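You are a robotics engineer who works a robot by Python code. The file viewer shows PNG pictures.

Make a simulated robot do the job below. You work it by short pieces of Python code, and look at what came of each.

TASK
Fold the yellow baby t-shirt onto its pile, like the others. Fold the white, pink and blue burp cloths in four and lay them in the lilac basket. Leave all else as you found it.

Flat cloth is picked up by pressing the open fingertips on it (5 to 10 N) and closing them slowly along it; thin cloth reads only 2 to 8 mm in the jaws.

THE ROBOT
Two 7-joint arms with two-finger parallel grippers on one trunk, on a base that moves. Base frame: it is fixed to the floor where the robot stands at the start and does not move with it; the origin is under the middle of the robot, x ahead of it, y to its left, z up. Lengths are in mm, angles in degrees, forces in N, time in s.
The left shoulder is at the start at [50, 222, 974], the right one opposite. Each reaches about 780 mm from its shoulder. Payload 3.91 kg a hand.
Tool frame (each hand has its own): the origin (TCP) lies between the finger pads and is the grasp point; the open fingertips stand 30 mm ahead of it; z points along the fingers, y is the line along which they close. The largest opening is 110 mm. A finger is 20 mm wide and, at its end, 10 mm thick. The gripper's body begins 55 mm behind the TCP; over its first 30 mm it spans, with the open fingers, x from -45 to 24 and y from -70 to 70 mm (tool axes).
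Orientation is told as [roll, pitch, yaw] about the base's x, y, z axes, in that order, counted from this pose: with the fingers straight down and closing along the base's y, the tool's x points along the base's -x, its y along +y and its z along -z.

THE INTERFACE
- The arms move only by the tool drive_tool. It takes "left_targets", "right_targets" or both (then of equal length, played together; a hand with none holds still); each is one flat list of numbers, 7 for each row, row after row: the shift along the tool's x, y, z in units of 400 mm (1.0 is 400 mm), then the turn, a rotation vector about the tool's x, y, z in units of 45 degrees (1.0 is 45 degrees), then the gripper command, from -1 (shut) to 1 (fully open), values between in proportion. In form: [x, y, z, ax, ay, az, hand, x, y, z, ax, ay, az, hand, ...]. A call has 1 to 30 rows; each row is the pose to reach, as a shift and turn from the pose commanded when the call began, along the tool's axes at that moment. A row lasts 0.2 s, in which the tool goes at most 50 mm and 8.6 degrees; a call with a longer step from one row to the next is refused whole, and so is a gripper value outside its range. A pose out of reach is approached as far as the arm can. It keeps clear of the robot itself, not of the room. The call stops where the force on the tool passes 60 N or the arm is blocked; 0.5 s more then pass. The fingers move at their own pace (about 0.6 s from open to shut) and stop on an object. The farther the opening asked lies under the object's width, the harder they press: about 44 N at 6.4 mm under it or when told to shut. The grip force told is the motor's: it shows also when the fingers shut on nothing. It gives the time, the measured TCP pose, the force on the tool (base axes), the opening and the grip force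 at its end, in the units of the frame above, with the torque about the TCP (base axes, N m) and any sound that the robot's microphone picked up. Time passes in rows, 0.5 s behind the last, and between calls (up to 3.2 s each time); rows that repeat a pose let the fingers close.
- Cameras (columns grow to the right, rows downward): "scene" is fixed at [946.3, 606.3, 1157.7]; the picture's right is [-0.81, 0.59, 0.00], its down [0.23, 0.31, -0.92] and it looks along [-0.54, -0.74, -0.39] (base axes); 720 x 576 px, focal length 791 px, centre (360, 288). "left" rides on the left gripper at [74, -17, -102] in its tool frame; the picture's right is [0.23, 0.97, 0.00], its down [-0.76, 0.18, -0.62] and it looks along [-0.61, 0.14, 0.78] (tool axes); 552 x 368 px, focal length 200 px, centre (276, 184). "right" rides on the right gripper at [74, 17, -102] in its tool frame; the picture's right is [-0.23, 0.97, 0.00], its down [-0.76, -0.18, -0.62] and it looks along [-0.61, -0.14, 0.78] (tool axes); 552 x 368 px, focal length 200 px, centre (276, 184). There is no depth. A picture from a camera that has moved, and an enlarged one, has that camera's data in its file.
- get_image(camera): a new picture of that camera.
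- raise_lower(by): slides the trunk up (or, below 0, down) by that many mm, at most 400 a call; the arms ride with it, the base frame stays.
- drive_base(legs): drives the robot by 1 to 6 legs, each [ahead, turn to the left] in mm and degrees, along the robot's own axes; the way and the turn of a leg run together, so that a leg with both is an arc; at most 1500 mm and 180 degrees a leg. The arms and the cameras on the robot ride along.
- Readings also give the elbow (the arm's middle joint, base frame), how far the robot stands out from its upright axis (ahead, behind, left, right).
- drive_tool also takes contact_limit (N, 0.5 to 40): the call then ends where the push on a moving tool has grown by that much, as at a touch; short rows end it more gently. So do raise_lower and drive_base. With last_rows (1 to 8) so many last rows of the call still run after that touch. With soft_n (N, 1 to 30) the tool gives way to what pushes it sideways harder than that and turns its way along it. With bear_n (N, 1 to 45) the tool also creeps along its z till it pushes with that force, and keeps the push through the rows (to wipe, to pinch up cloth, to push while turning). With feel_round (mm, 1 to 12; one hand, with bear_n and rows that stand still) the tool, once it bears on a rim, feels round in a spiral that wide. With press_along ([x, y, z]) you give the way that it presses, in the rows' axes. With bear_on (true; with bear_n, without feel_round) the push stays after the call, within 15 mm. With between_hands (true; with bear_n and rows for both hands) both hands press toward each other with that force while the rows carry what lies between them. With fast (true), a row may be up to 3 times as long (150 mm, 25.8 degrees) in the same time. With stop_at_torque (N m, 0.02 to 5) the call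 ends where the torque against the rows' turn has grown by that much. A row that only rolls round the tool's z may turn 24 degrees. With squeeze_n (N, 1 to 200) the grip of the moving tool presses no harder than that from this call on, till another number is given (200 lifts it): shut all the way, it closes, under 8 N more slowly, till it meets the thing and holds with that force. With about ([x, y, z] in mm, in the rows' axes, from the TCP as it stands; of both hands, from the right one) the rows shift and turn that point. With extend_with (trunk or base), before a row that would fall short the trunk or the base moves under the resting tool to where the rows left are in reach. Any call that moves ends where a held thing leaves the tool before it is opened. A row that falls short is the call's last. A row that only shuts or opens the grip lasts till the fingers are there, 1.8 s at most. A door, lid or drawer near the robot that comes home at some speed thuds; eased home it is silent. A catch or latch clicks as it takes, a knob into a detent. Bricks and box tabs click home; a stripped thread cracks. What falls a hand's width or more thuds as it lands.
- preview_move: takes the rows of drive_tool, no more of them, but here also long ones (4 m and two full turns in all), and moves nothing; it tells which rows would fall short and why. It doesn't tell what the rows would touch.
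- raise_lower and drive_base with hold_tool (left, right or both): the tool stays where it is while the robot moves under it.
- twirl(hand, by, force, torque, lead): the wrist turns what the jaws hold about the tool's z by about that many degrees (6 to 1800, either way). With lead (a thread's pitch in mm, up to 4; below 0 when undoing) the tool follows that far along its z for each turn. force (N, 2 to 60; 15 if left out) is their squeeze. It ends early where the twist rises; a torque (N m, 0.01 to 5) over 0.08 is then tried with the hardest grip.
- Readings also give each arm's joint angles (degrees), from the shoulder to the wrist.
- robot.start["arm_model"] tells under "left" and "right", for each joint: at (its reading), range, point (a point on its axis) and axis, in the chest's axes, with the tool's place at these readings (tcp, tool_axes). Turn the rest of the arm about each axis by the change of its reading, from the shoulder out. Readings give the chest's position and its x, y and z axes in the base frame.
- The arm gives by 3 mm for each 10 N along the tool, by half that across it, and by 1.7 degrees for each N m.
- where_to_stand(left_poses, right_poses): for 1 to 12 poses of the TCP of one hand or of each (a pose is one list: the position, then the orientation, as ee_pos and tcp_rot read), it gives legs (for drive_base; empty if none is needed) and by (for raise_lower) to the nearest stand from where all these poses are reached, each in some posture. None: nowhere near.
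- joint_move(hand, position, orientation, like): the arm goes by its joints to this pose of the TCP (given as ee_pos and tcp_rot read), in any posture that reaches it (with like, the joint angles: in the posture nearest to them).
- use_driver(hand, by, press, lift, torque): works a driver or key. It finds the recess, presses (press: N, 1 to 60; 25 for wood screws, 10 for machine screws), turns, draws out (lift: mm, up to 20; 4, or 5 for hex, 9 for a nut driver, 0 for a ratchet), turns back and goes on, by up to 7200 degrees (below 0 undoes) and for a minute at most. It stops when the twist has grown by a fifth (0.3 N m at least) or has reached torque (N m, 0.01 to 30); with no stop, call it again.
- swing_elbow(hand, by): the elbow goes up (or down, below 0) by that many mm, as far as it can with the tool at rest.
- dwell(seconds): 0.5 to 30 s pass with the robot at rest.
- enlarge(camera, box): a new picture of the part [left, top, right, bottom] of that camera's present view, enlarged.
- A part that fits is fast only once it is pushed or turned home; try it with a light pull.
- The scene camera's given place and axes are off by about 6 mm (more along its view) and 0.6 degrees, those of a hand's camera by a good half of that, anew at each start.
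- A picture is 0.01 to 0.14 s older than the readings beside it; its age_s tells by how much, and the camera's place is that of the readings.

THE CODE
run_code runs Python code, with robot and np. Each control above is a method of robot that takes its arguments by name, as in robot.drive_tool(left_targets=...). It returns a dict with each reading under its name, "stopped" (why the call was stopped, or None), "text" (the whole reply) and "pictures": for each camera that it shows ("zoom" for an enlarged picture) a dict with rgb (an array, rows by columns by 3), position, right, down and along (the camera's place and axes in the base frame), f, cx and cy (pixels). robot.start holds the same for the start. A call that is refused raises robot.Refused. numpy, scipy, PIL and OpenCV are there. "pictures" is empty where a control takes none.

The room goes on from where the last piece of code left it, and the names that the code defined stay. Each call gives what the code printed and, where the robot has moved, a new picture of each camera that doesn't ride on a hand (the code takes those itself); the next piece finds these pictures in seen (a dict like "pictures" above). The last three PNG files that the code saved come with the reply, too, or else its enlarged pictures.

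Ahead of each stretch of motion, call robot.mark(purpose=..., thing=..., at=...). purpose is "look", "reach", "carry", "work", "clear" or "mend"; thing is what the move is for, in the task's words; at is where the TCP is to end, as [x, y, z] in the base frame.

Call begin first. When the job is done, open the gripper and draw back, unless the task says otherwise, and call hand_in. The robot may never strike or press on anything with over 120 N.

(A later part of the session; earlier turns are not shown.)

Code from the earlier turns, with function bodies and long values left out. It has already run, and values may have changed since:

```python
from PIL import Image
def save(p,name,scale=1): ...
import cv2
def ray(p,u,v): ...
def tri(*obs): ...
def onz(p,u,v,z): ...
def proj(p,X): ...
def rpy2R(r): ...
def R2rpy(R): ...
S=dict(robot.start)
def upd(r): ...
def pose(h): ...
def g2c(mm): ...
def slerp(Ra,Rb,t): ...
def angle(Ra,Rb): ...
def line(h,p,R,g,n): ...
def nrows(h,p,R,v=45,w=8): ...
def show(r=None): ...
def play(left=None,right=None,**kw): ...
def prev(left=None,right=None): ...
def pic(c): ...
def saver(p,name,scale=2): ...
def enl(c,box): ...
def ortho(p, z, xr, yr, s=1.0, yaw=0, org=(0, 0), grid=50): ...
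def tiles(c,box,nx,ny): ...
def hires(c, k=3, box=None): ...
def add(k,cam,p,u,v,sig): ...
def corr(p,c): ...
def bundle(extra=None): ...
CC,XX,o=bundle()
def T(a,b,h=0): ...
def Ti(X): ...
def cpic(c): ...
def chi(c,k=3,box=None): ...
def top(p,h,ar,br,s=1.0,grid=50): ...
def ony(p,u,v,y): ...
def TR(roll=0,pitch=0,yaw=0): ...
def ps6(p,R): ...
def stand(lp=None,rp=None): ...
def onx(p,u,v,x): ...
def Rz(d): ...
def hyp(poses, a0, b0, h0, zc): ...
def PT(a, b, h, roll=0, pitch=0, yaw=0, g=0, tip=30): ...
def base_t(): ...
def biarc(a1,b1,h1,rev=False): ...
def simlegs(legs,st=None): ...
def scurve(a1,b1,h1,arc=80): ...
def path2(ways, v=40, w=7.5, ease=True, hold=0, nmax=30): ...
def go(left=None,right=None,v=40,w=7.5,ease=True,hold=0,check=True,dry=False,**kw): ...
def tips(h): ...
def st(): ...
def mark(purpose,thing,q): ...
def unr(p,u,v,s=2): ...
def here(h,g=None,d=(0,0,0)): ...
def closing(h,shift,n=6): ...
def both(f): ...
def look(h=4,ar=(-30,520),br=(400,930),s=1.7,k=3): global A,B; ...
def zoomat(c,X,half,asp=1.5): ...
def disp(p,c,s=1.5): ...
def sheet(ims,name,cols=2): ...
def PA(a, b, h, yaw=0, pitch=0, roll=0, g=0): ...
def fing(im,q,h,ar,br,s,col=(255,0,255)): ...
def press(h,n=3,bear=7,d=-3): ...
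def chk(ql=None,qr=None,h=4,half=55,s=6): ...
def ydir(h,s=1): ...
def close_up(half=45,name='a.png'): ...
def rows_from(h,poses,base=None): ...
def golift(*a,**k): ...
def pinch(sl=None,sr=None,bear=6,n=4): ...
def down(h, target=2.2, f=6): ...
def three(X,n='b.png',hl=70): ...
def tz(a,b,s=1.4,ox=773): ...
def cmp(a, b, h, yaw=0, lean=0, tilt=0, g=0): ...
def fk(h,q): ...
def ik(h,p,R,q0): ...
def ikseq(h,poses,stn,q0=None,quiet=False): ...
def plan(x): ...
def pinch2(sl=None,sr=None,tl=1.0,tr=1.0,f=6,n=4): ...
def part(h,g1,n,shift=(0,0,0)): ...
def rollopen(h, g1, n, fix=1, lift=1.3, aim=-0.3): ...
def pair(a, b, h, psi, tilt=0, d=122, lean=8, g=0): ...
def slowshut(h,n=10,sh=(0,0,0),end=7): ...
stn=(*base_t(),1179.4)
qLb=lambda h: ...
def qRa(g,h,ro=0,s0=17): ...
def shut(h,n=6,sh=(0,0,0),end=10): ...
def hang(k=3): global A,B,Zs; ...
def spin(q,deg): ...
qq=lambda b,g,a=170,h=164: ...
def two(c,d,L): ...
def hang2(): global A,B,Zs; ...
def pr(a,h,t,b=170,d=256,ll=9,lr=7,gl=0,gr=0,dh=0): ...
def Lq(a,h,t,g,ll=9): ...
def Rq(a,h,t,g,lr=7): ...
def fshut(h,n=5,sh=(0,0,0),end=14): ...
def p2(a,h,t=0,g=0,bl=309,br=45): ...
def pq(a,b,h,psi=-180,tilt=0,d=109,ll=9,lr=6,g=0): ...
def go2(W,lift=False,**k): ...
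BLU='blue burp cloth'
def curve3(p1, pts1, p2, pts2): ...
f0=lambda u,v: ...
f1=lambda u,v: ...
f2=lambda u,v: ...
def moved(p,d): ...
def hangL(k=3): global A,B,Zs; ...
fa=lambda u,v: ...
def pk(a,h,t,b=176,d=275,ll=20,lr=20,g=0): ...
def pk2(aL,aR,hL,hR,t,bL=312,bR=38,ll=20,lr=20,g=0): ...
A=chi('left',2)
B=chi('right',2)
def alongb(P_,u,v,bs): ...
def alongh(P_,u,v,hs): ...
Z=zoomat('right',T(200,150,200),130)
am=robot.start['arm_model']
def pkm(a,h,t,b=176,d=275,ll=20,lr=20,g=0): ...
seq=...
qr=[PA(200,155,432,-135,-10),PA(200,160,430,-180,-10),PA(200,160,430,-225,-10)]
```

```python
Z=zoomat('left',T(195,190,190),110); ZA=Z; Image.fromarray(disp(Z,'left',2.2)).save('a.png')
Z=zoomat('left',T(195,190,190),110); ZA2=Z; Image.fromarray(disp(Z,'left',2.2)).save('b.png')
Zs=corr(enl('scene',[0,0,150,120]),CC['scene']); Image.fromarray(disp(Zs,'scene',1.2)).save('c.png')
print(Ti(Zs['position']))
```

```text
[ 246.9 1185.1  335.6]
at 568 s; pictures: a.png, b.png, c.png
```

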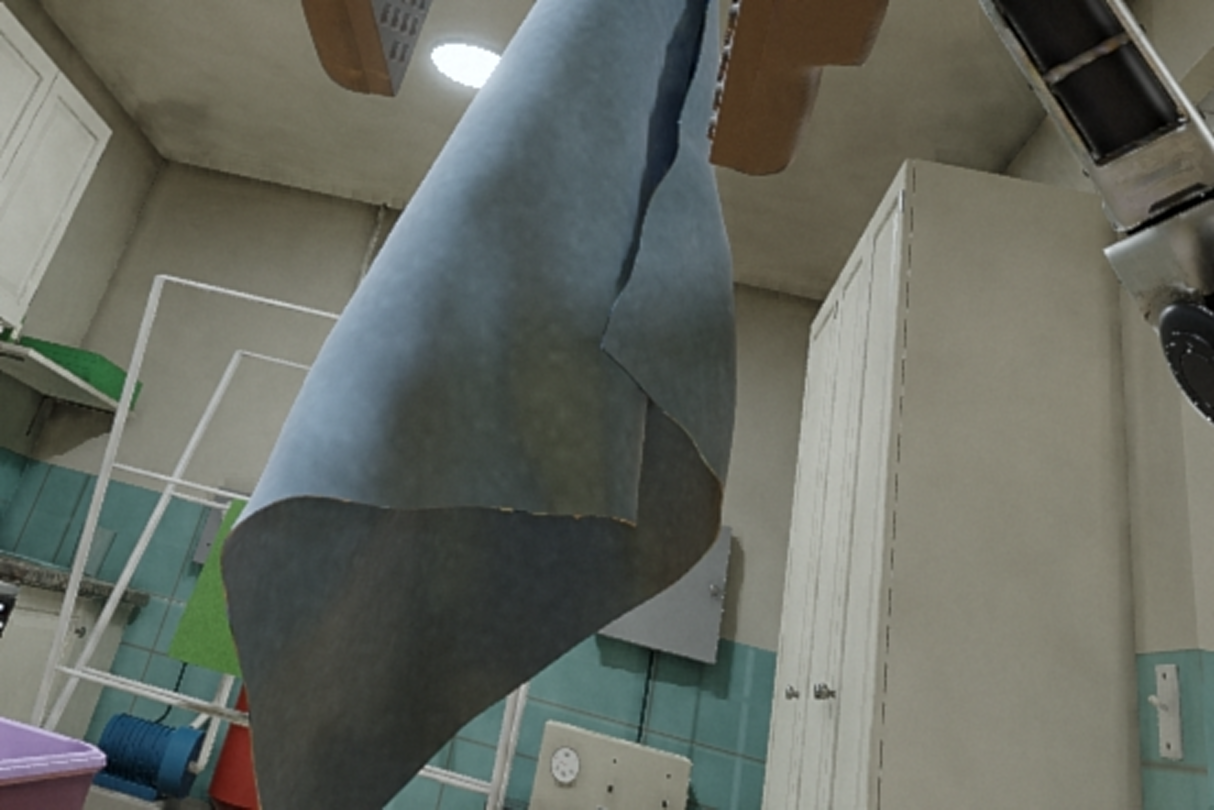

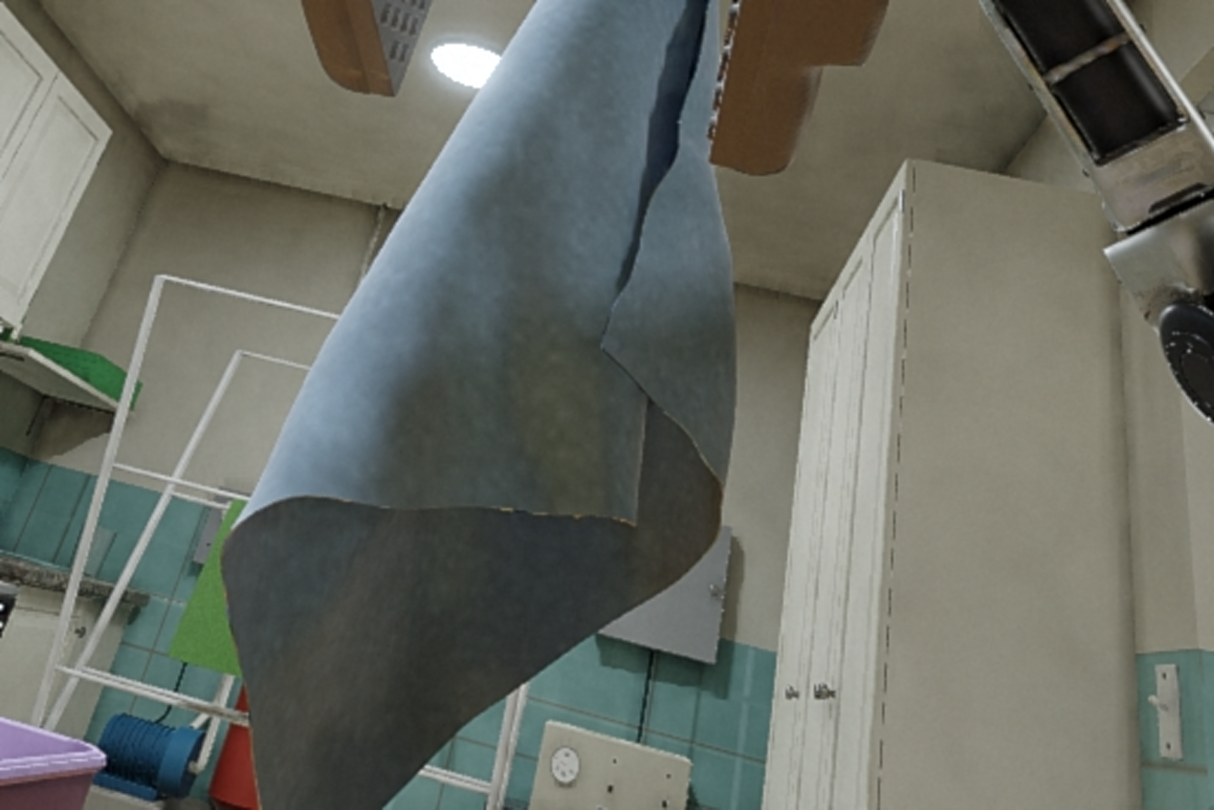

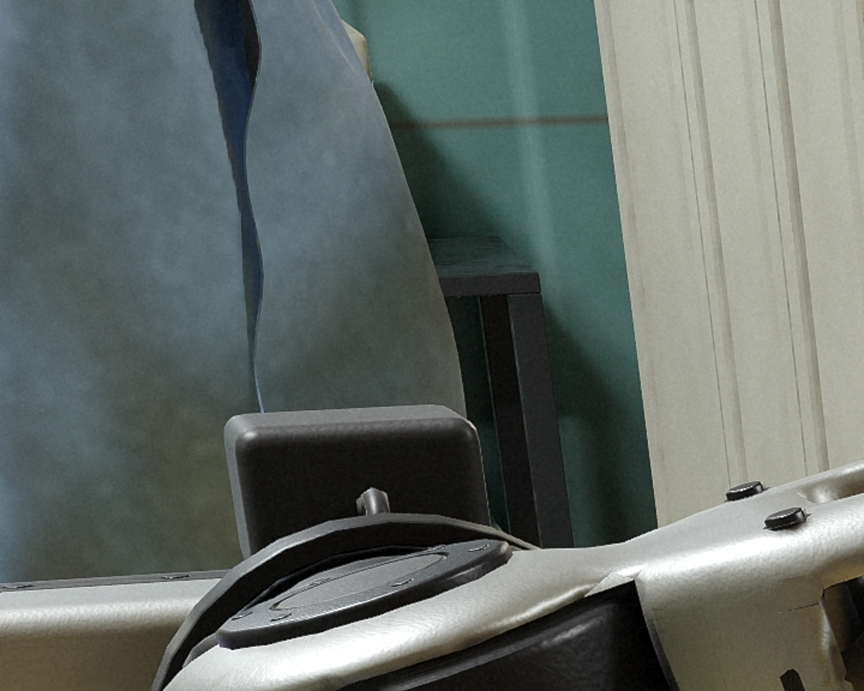

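```python
g=tips('right')
for nm,(u,v) in dict(c1=(602,346),c1b=(655,402),c1fold=(722,490),c3=(637,525),c3m=(480,508),c3b=(310,497),c3fold=(225,545),e3=(645,400)).items():
    uu,vv=unr(ZA,u,v,2.2); ps=alongb(ZA,uu,vv,(100,130,160,190,220,250,280)); print(nm,[(p.astype(int).tolist(),round(float(np.linalg.norm(p-g)))) for p in ps])
pl=[unr(ZA,u,v,2.2) for u,v in[(705,0),(690,60),(680,130),(662,180),(642,225),(630,275),(612,305),(602,346)]]
ps=[(u/1.2,v/1.2) for u,v in[(255,20),(258,70),(247,130),(248,190),(262,270),(257,350),(260,410)]]
curve3(Zs,ps,ZA,pl)
```

```text
c1 [([199, 100, 225], 214), ([198, 130, 218], 214), ([196, 160, 210], 220), ([195, 190, 203], 229), ([194, 220, 196], 242), ([192, 250, 189], 257), ([191, 280, 182], 276)]
c1b [([177, 100, 210], 229), ([177, 130, 204], 229), ([178, 160, 198], 233), ([178, 190, 192], 241), ([178, 220, 186], 252), ([178, 250, 180], 267), ([178, 280, 174], 284)]
c1fold [([151, 100, 188], 254), ([153, 130, 183], 253), ([155, 160, 179], 255), ([157, 190, 174], 261), ([159, 220, 170], 270), ([161, 250, 165], 283), ([163, 280, 161], 297)]
c3 [([176, 100, 172], 266), ([177, 130, 168], 265), ([177, 160, 165], 266), ([177, 190, 161], 272), ([177, 220, 158], 280), ([177, 250, 155], 290), ([178, 280, 151], 305)]
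c3m [([228, 100, 165], 273), ([225, 130, 162], 271), ([221, 160, 159], 272), ([218, 190, 156], 276), ([215, 220, 154], 283), ([211, 250, 151], 293), ([208, 280, 148], 307)]
c3b [([285, 100, 156], 293), ([278, 130, 154], 289), ([270, 160, 151], 288), ([263, 190, 149], 290), ([255, 220, 147], 295), ([248, 250, 145], 303), ([240, 280, 142], 315)]
c3fold [([307, 100, 136], 319), ([298, 130, 136], 312), ([289, 160, 135], 308), ([280, 190, 134], 308), ([271, 220, 133], 311), ([262, 250, 132], 318), ([253, 280, 131], 327)]
e3 [([181, 100, 210], 229), ([181, 130, 204], 229), ([181, 160, 198], 233), ([181, 190, 192], 241), ([180, 220, 186], 252), ([180, 250, 180], 267), ([180, 280, 174], 283)]
[212.  17.] [188. 141. 276.] [0.0, 0.0]
[215.  58.] [189. 147. 266.] [0.0, 0.0]
[206. 108.] [192. 137. 254.] [0.0, 0.0]
[207. 158.] [194. 129. 242.] [0.0, 0.0]
[218. 225.] [195. 155. 229.] [0.0, 0.0]
[214. 292.] [197. 151. 213.] [0.4, 0.4]
[217. 342.] [198. 180. 205.] [2.4, 2.4]
at 568 s; pictures: none, as the robot has not moved
```

```python
ql=[PA(135,310,180,-52,-86,0,34)]
ikseq('left',ql+[PA(170,250,170,-45,-86),PA(220,195,170,-45,-86),PA(220,195,170,-30,-86)],stn)
go(left=ql,dry=True,v=30,w=6)
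```

```text
left 0 [135. 310. 180.] [-33  39  22 129 120 -47 -73] 
  left 1 [170. 250. 170.] [-24  33   5 133  91 -35 -55] 
  left 2 [220. 195. 170.] [ -8  22  -7 128  70 -39 -42] 
  left 3 [220. 195. 170.] [-16   6  -8 134  41 -38 -32] 
PREVIEW (8 rows): every row is in reach
at 568 s; pictures: scene
```

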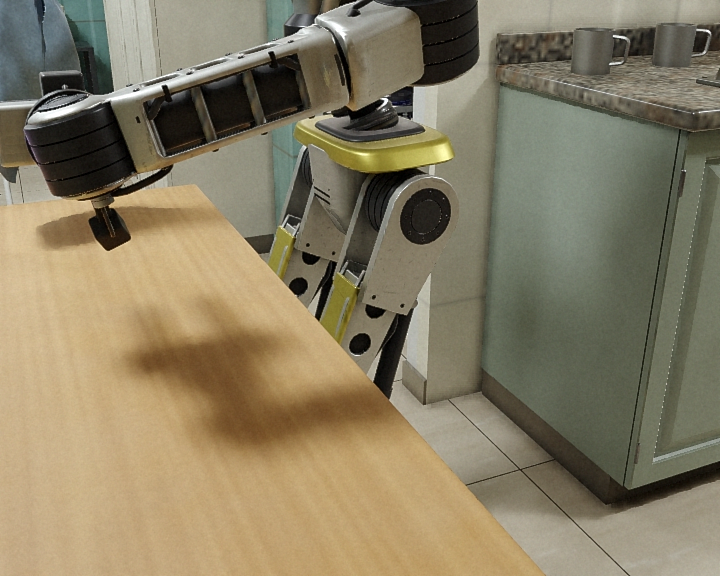

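```python
ql=[PA(150,315,180,-58,-86,0,34)]
mark('reach',BLU,ql[-1])
go(left=ql,v=30,w=6); st(); print(Ti(np.array(S['left_elbow'])) if 'left_elbow' in S else [k for k in S])
hangL()
Z=zoomat('left',T(195,190,190),110); ZB=Z; Image.fromarray(disp(Z,'left',2.2)).save('b.png')
```

```text
left tip [149.1 314.9 180.2] rpy [ -2.9 -86.  -55.4] F [2.2, 1.8, 0.2] open 33.8 gf 0.1 J [-38, 66, 15, 122, 156, -38, -100]
right tip [200.  160.2 430. ] rpy [  0.2  -9.8 135.4] F [0.0, 0.1, 0.9] open 1.6 gf 43.9 J [144, -6, -126, 55, -15, 97, 95]
t 569.4 chest z 1179.7
[-236.8  584.   254. ]
at 569 s; pictures: scene, a.png, c.png, b.png
```

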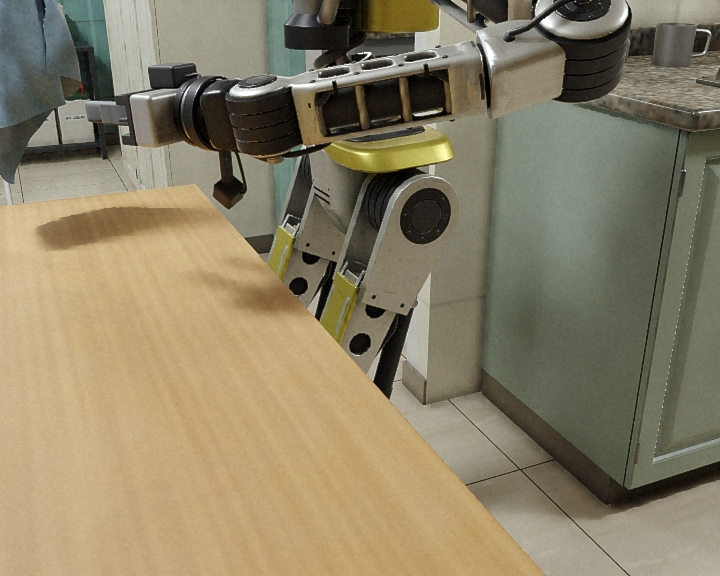

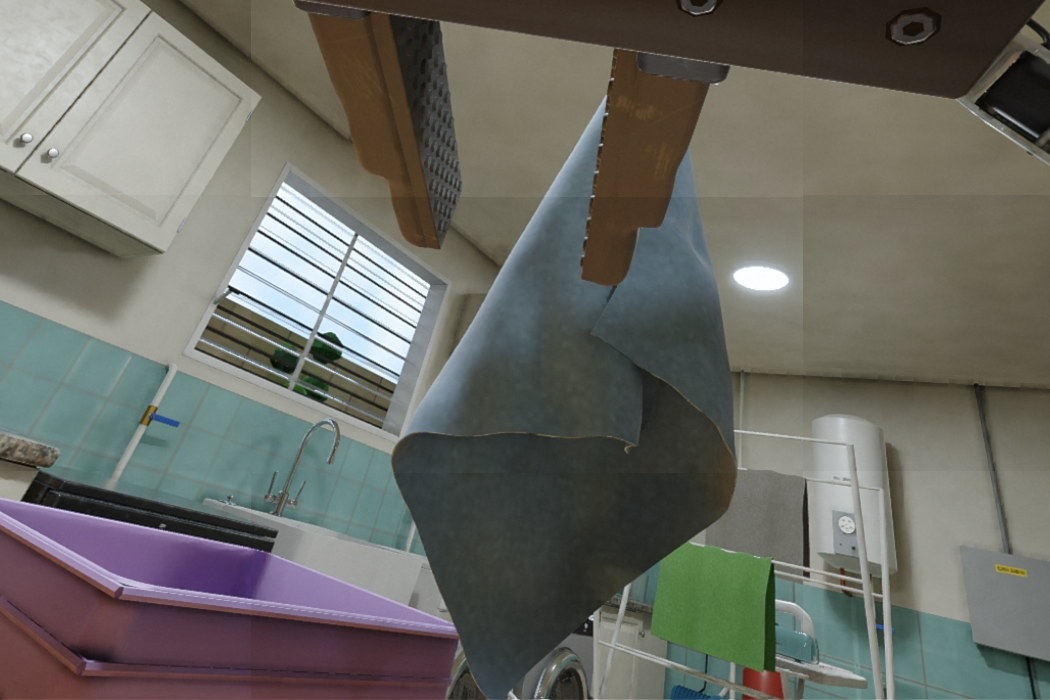

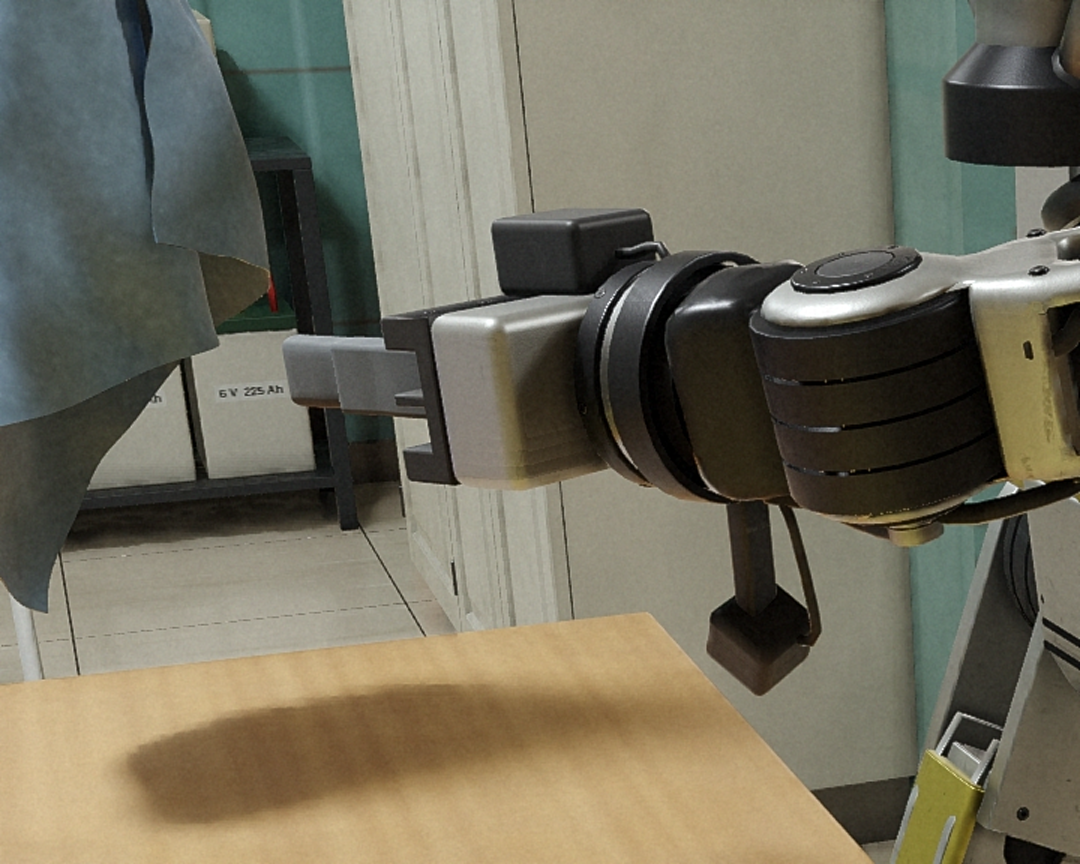

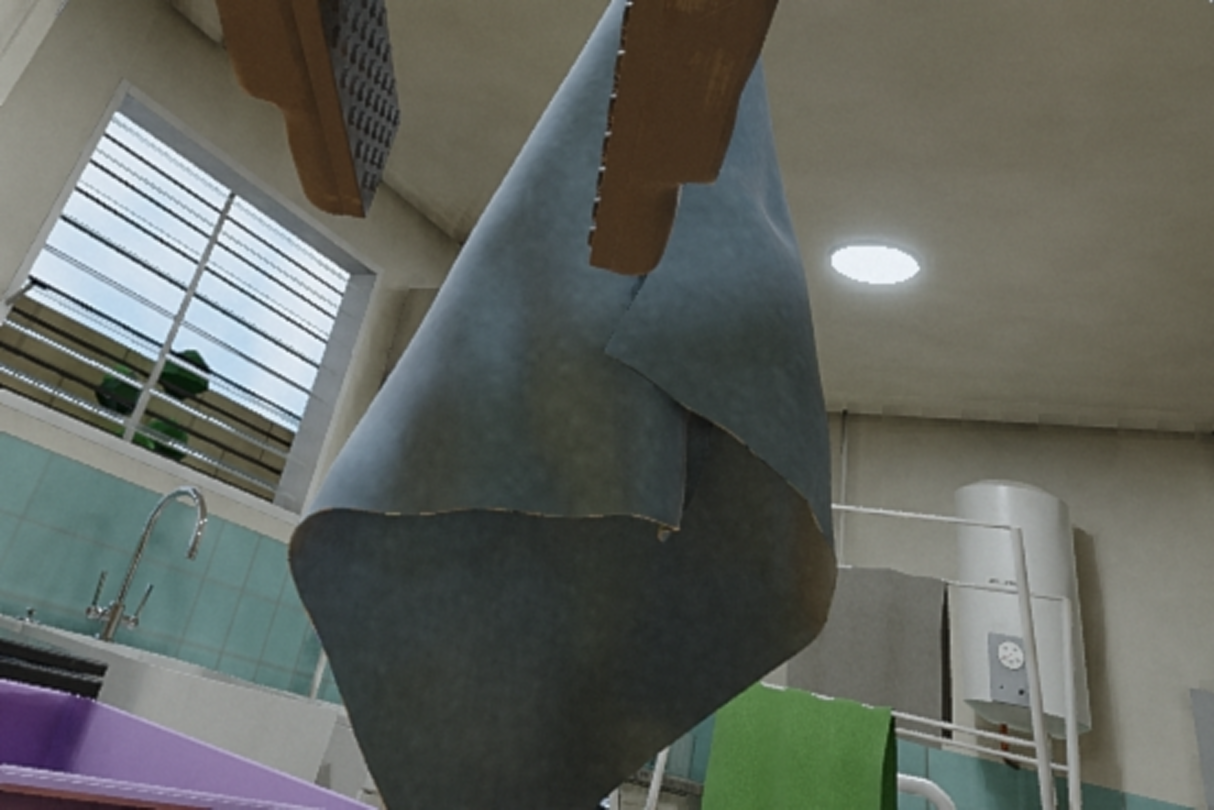

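```python
g=tips('right')
def t3(a,b,s=None):
    obs=[(ZA,*unr(ZA,*a,2.2)),(ZB,*unr(ZB,*b,2.2))]+([(Zs,s[0]/1.5,s[1]/1.5)] if s else [])
    x,e=tri(*obs); x=Ti(x); print(x,e,'dist',np.linalg.norm(x-g).round()); return x
c1=t3((602,346),(607,352),(157,243)); c3=t3((637,525),(680,528),(219,346))
Z=zoomat('left',T(*c3)+np.array([0,0,15]),45); ZC=Z; Image.fromarray(np.clip(disp(Z,'left',2.2).astype(float)*1.9,0,255).astype(np.uint8)).save('a.png')
Zs2=corr(enl('scene',[0,30,120,126]),CC['scene']); Image.fromarray(np.clip(disp(Zs2,'scene',1.4).astype(float)*1.6,0,255).astype(np.uint8)).save('c.png')
Z=zoomat('left',T(200,160,130),170); ZD=Z; Image.fromarray(np.clip(disp(Z,'left',2.2).astype(float)*1.7,0,255).astype(np.uint8)).save('b.png')
```

```text
[196.5 184.3 204.1] [1.3, 1.2, 2.4] dist 227.0
[178.8 161.1 164.1] [2.1, 1.5, 3.4] dist 267.0
at 569 s; pictures: a.png, c.png, b.png
```

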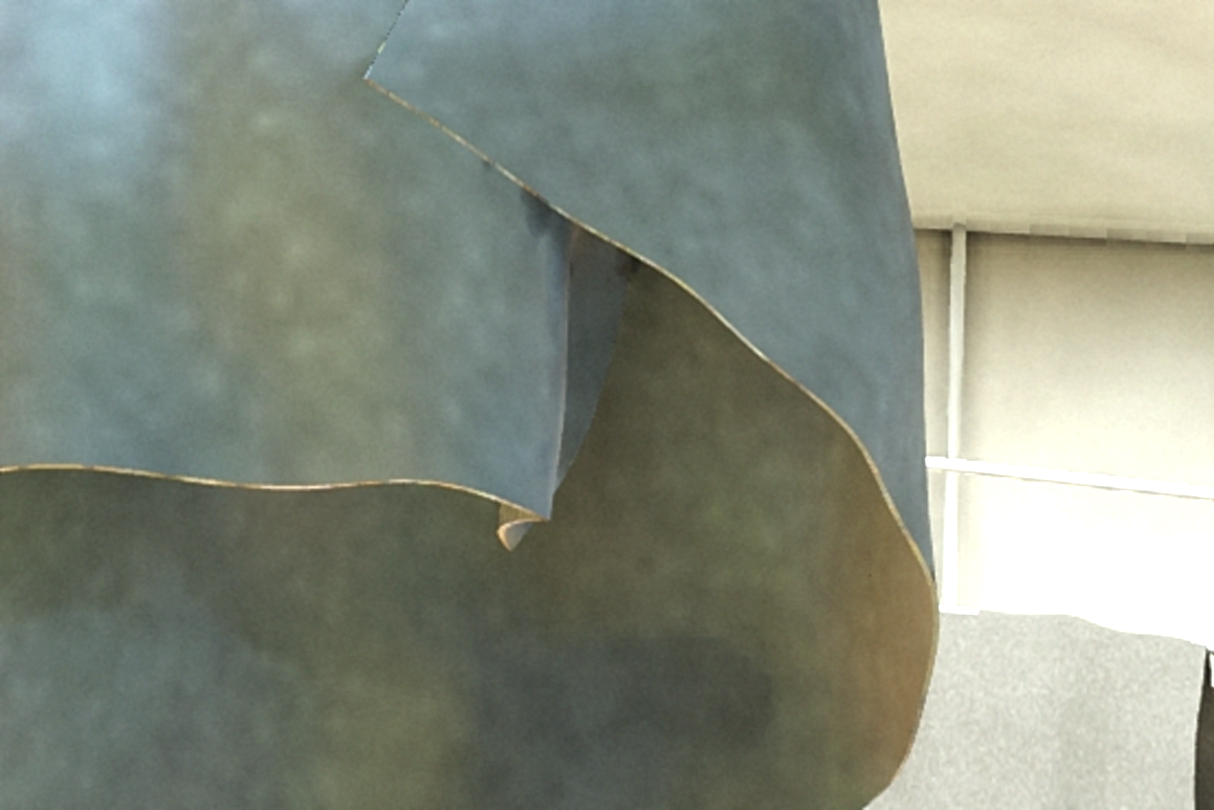

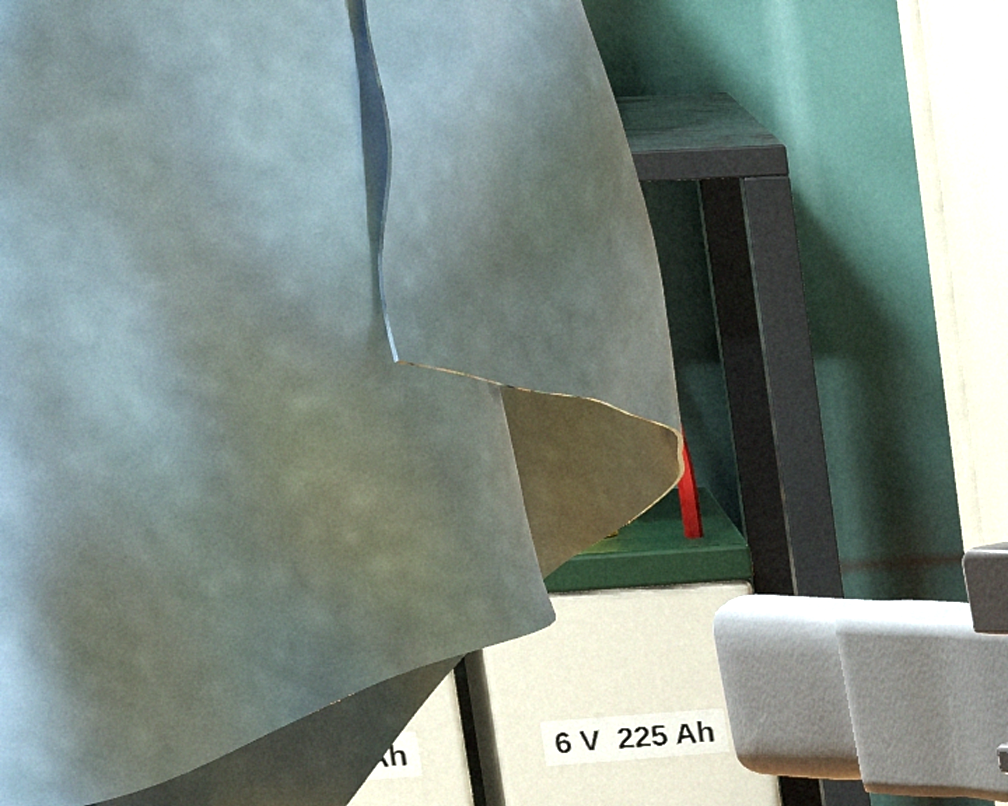

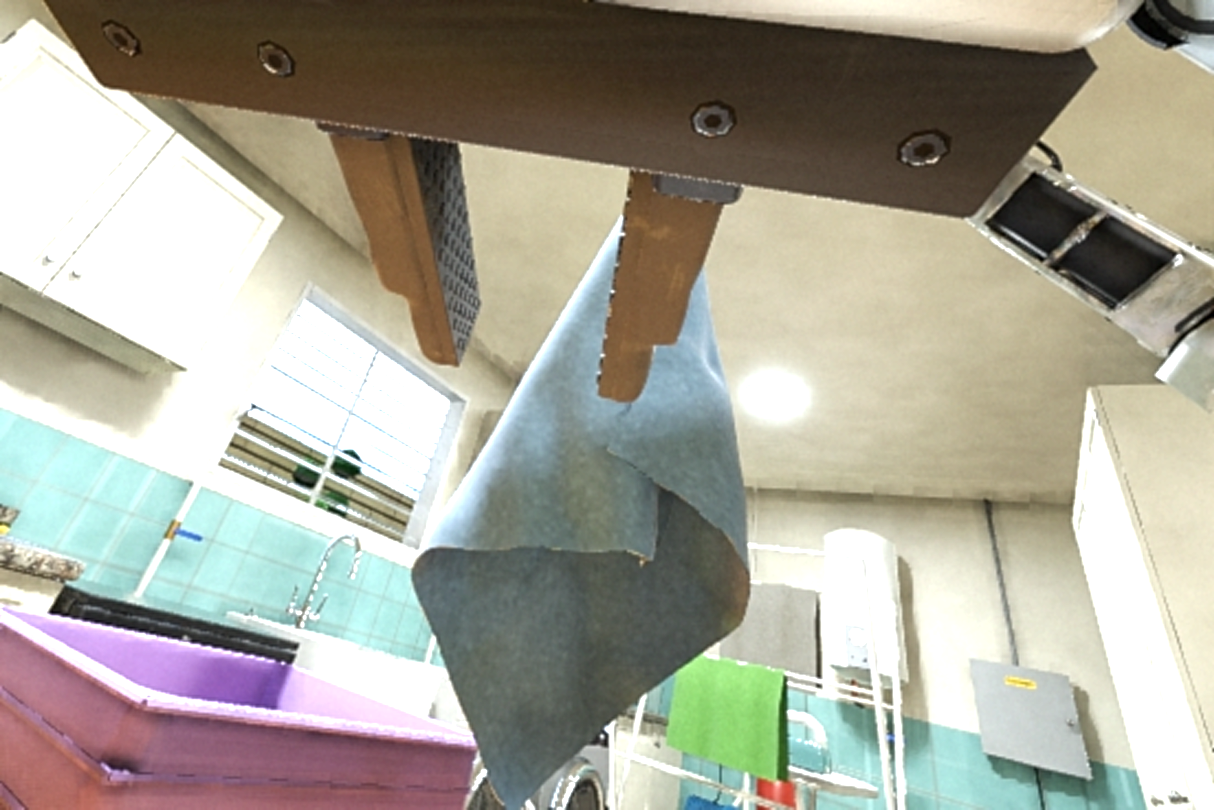

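```python
qr=[PA(200,165,430,-165,-10)]
ql=[PA(166,262,205,-80,-87,0,28)]
ikseq('left',ql+[PA(180,150,207,-80,-87)],stn)
mark('reach',BLU,ql[-1])
go(left=ql,right=qr,v=16,w=5); st()
Z=zoomat('left',T(182,175,200),60); ZA=Z; Image.fromarray(np.clip(disp(Z,'left',2.2).astype(float)*1.5,0,255).astype(np.uint8)).save('a.png')
Zs=corr(enl('scene',[0,0,150,120]),CC['scene']); Image.fromarray(disp(Zs,'scene',1.2)).save('c.png')
```

```text
left 0 [166. 262. 205.] [  4  51  -6 110 134 -64 -76] 
  left 1 [180. 150. 207.] [ 14  38 -21 116 113 -53 -62] 
left tip [166.1 262.  205.1] rpy [  1.3 -86.8 -81.3] F [0.2, 2.1, 1.1] open 27.9 gf 0.0 J [4, 58, -12, 111, 141, -59, -82]
right tip [200.1 164.4 429.5] rpy [ 1.000e-01 -9.900e+00 -1.651e+02] F [1.7, 0.3, 0.9] open 1.6 gf 44.0 J [136, -13, -116, 39, -29, 113, 39]
t 572.7 chest z 1178.7
at 573 s; pictures: scene, a.png, c.png
```

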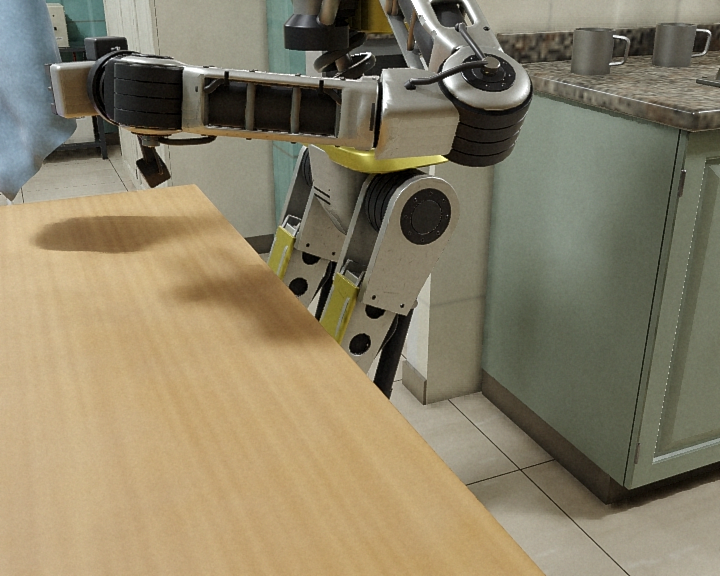

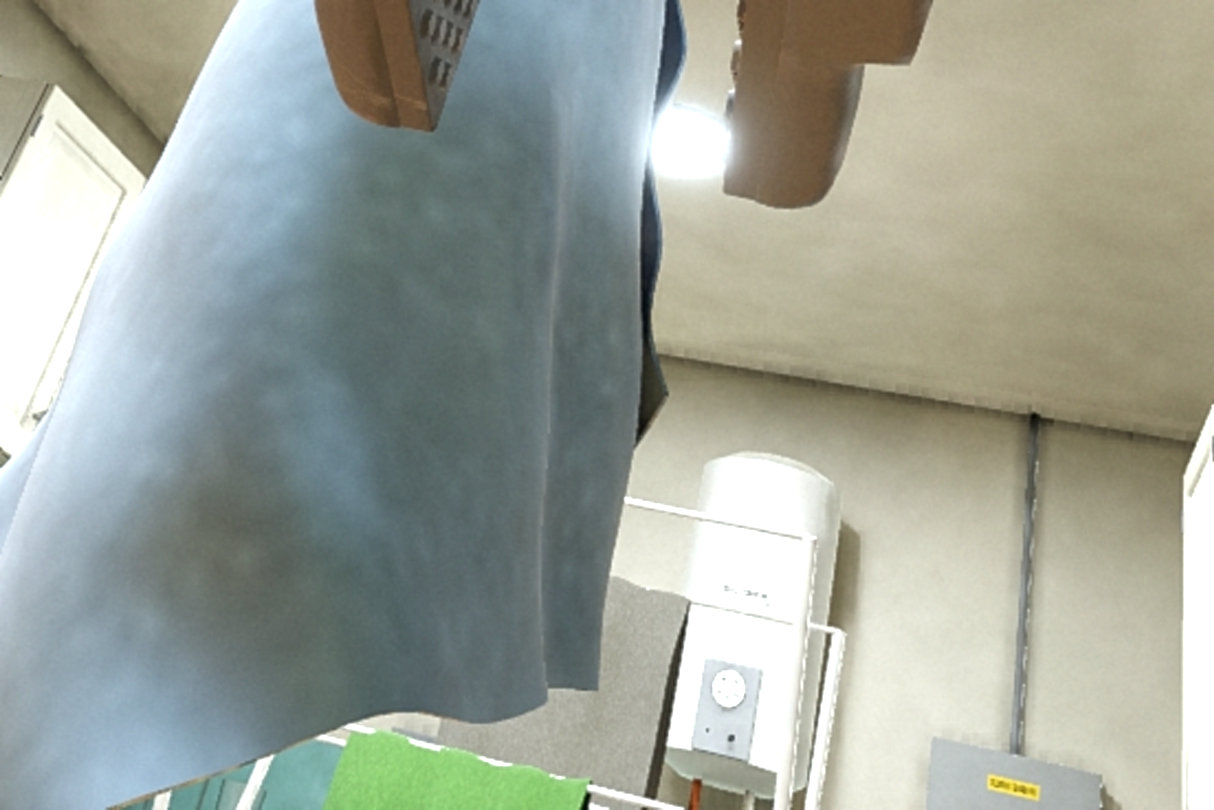

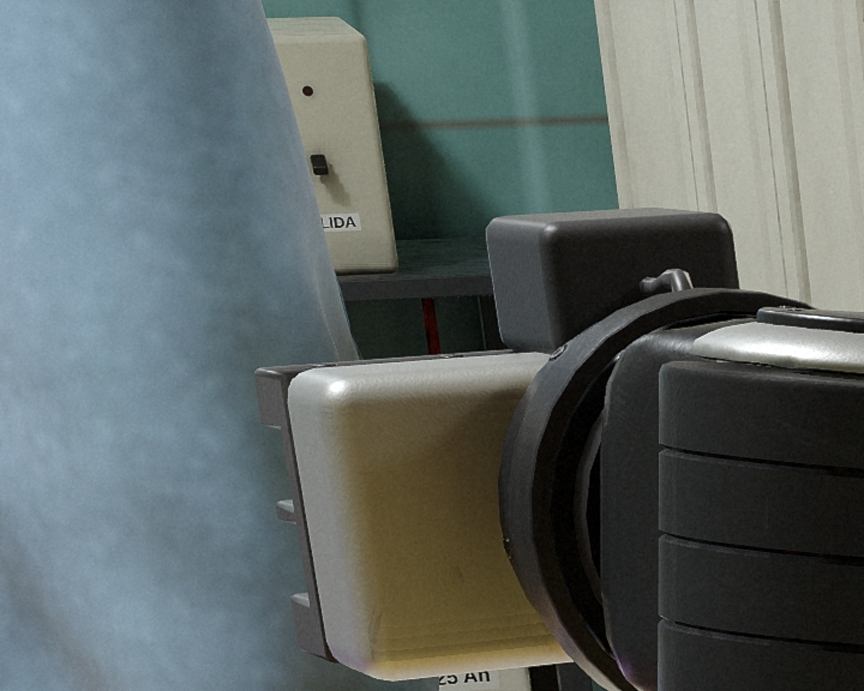

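```python
Z=zoomat('left',T(182,175,200),75); ZA=Z; Image.fromarray(np.clip(disp(Z,'left',2.2).astype(float)*1.5,0,255).astype(np.uint8)).save('a.png')
B=chi('right',2); Image.fromarray(B['rgb']).save('b.png')
for u,v in((668,395),): print(alongh(ZA,*unr(ZA,u,v,2.2),(200,204,208)))
```

```text
[array([165.1, 183.4, 200. ]), array([167.9, 169.9, 204. ]), array([170.7, 156.5, 208. ])]
at 573 s; pictures: a.png, b.png
```

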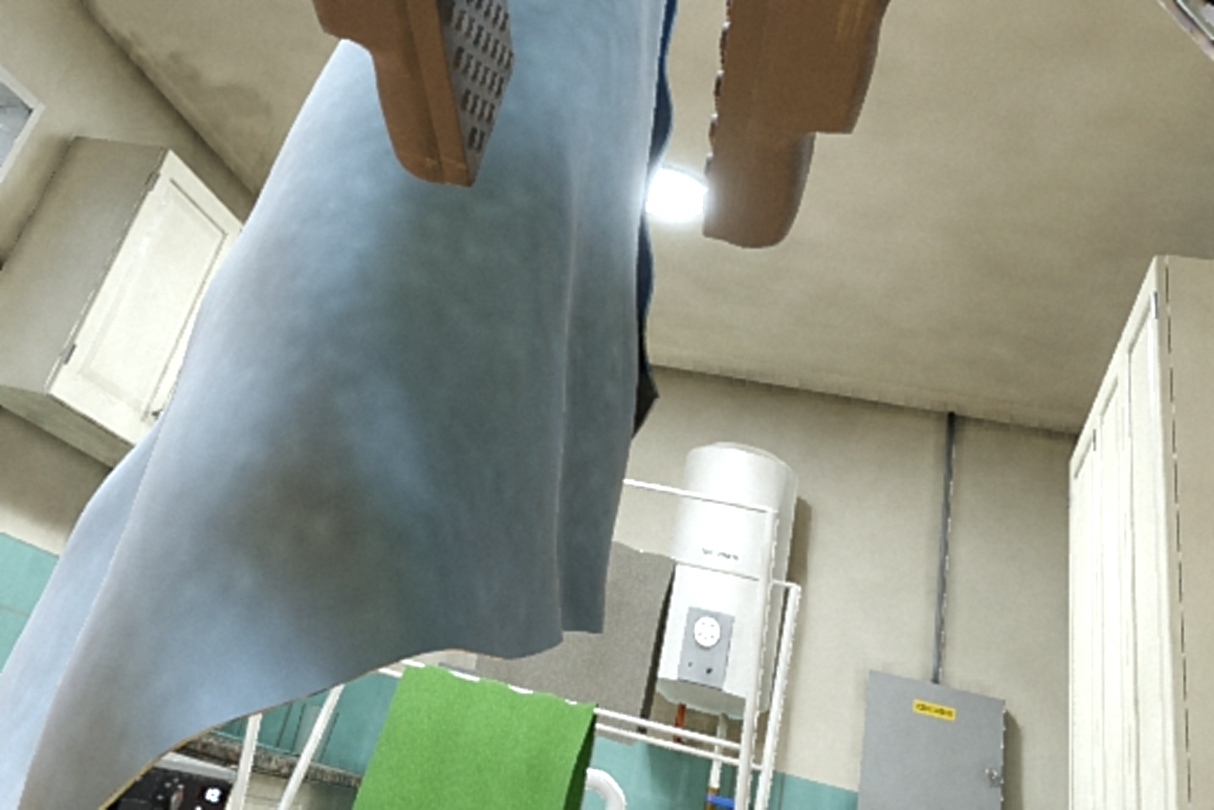

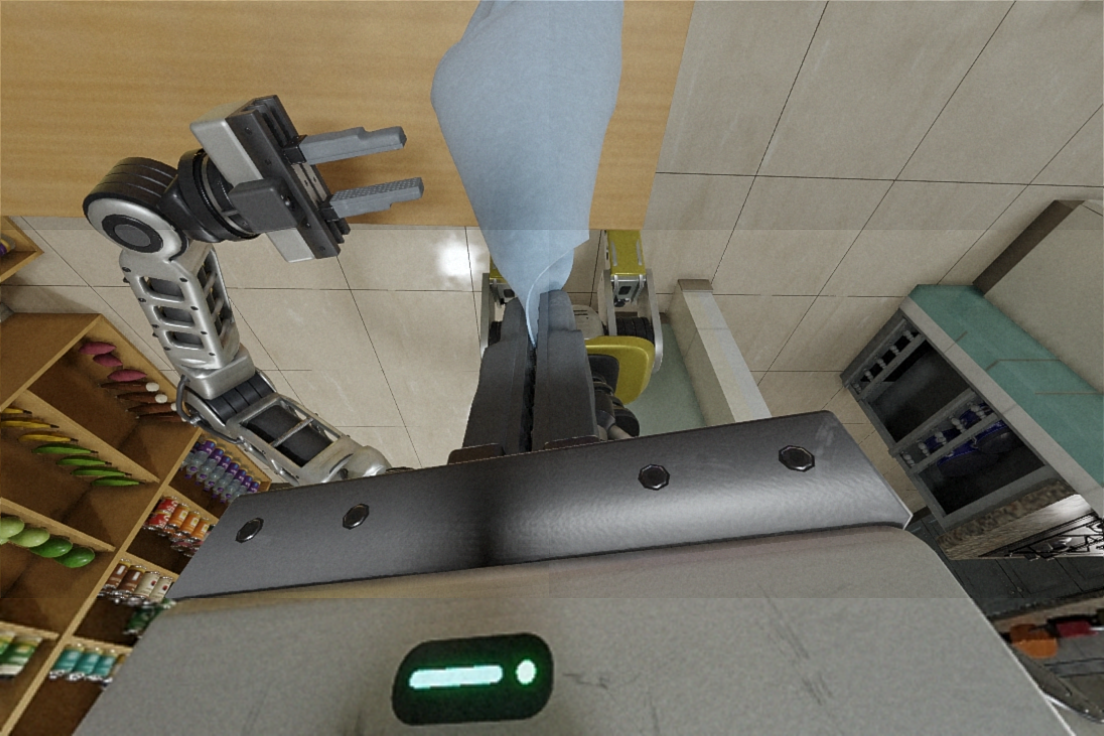

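```python
for u,v in((658,397),(635,432),(648,350),(652,290),(640,300),(603,630),(562,640),(565,300)):
    print((u,v),[p.astype(int).tolist() for p in alongb(ZA,*unr(ZA,u,v,2.2),(140,160,175,190,210))])
print(Ti(ZA['position']))
```

```text
(658, 397) [[176, 140, 212], [172, 160, 206], [169, 175, 202], [165, 190, 197], [161, 210, 192]]
(635, 432) [[180, 140, 204], [175, 160, 199], [172, 175, 195], [168, 190, 191], [163, 210, 186]]
(648, 350) [[181, 140, 222], [176, 160, 215], [172, 175, 210], [169, 190, 205], [164, 210, 199]]
(652, 290) [[183, 140, 236], [178, 160, 228], [174, 175, 222], [170, 190, 217], [166, 210, 209]]
(640, 300) [[185, 140, 233], [180, 160, 226], [176, 175, 220], [172, 190, 214], [167, 210, 207]]
(603, 630) [[178, 140, 166], [173, 160, 164], [170, 175, 162], [167, 190, 160], [162, 210, 158]]
(562, 640) [[185, 140, 163], [180, 160, 161], [177, 175, 159], [173, 190, 158], [168, 210, 156]]
(565, 300) [[202, 140, 230], [196, 160, 223], [191, 175, 218], [186, 190, 212], [180, 210, 205]]
[120.3 396.2 136.9]
at 573 s; pictures: none, as the robot has not moved
```

```python
pl=[unr(ZC,u,v,2.2) for u,v in[(550,518),(490,496),(420,481),(300,488),(180,478),(60,466),(0,468)]]
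ps=[(u/1.4,v/1.4) for u,v in[(555,620),(520,637),(470,651),(410,672),(340,700),(250,742),(170,780),(90,803)]]
print('E4'); E4=curve3(ZC,pl,Zs2,ps)
pl=[unr(ZC,u,v,2.2) for u,v in[(366,78),(450,133),(535,197),(600,240),(680,283),(760,352),(850,430),(900,520),(935,590)]]
ps=[(u/1.4,v/1.4) for u,v in[(397,361),(450,373),(502,385),(560,395),(600,402),(650,420),(680,432),(683,460)]]
print('E3'); E3=curve3(ZC,pl,Zs2,ps)
```

```text
E4
[302. 133.] [180. 159. 164.] [1.9, 1.9]
[329. 143.] [182. 169. 164.] [0.4, 0.4]
[361. 149.] [186. 177. 164.] [0.0, 0.0]
[416. 146.] [199. 179. 161.] [0.0, 0.0]
[470. 151.] [210. 186. 159.] [0.0, 0.0]
[525. 156.] [220. 195. 157.] [0.1, 0.1]
[552. 155.] [226. 198. 155.] [0.0, 0.0]
E3
[386. 333.] [191. 193. 202.] [0.0, 0.0]
[347. 308.] [184. 185. 199.] [0.0, 0.0]
[309. 278.] [179. 173. 196.] [0.0, 0.0]
[279. 259.] [173. 166. 194.] [0.0, 0.0]
[243. 239.] [163. 166. 190.] [0.0, 0.0]
[207. 208.] [160. 150. 187.] [0.5, 0.5]
[166. 173.] [158. 128. 184.] [1.4, 1.4]
[143. 132.] [157. 108. 180.] [0.0, 0.0]
[127. 100.] [163.  73. 180.] [0.0, 0.0]
at 573 s; pictures: none, as the robot has not moved
```

```python
ql=[PA(157.5,188,206,-79,-87,0,28)]
mark('reach',BLU,ql[-1])
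go(left=ql,v=18,w=5); st()
Z=zoomat('left',T(168,172,204),40); ZB=Z; Image.fromarray(np.clip(disp(Z,'left',2.2).astype(float)*1.6,0,255).astype(np.uint8)).save('a.png')
```

```text
left tip [157.7 188.4 206.5] rpy [ -2.9 -87.3 -75.9] F [0.5, 1.0, -0.7] open 27.9 gf 0.1 J [9, 54, -22, 120, 131, -46, -74]
right tip [200.1 164.5 429.5] rpy [ 1.000e-01 -9.900e+00 -1.652e+02] F [1.7, 0.4, -0.3] open 1.6 gf 44.3 J [136, -13, -116, 40, -29, 112, 39]
t 574.3 chest z 1180.1
at 574 s; pictures: scene, a.png
```

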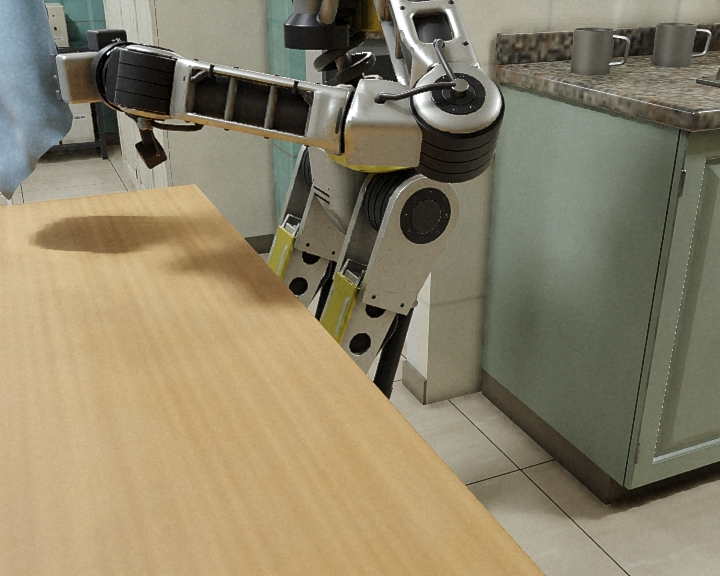

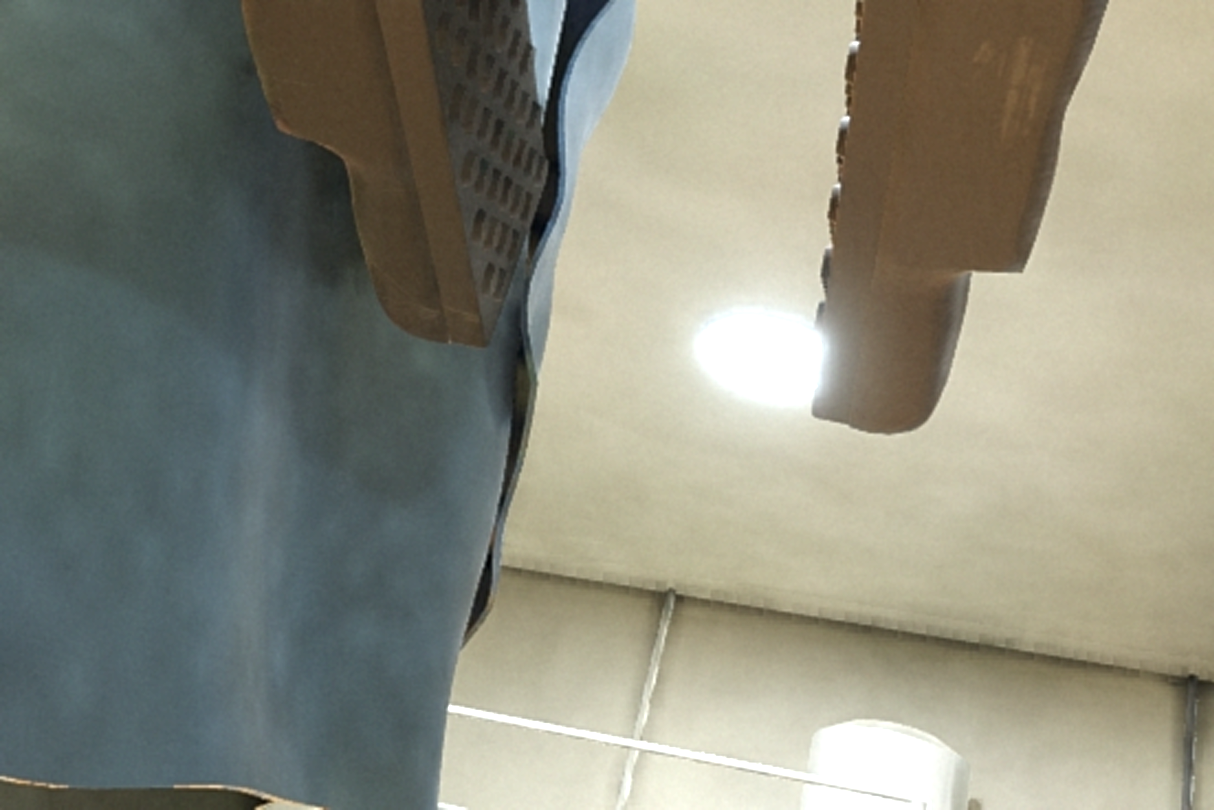

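```python
Z=zoomat('left',T(170,170,204),22); ZC=Z; Image.fromarray(np.clip(disp(Z,'left',2.2).astype(float)*1.9,0,255).astype(np.uint8)).save('a.png')
p,R=pose('left')
x,e=tri((ZA,*unr(ZA,658,397,2.2)),(ZB,*unr(ZB,536,378,2.2))); print(Ti(x),e,(R.T@(x-p)).round(1))
def intool(P_,u,v,h,zs):
    p,R=pose(h); o,d=ray(P_,u,v); o=R.T@(o-p); d=R.T@d
    return [(o+(z-o[2])/d[2]*d).round(1).tolist() for z in zs]
for u,v in((536,378),(514,385),(497,590),(465,645),(527,290),(488,347),(812,415)): print((u,v),intool(ZB,*unr(ZB,u,v,2.2),'left',(30,45,60,90)))
```

```text
[165.9 187.5 198.2] [0.0, 0.0] [ 8.1  7.8 32.8]
(536, 378) [[9.5, 7.3, 30.0], [2.2, 10.5, 45.0], [-5.1, 13.7, 60.0], [-19.8, 20.0, 90.0]]
(514, 385) [[10.6, 9.0, 30.0], [3.4, 12.4, 45.0], [-3.8, 15.8, 60.0], [-18.2, 22.5, 90.0]]
(497, 590) [[29.1, 5.0, 30.0], [23.9, 8.0, 45.0], [18.7, 10.9, 60.0], [8.4, 16.8, 90.0]]
(465, 645) [[34.0, 6.2, 30.0], [29.4, 9.3, 45.0], [24.8, 12.4, 60.0], [15.5, 18.5, 90.0]]
(527, 290) [[0.9, 10.7, 30.0], [-7.4, 14.2, 45.0], [-15.7, 17.8, 60.0], [-32.3, 24.9, 90.0]]
(488, 347) [[7.5, 12.5, 30.0], [-0.1, 16.2, 45.0], [-7.6, 20.0, 60.0], [-22.8, 27.5, 90.0]]
(812, 415) [[7.5, -17.7, 30.0], [-0.0, -17.3, 45.0], [-7.6, -16.8, 60.0], [-22.7, -16.0, 90.0]]
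at 574 s; pictures: a.png
```

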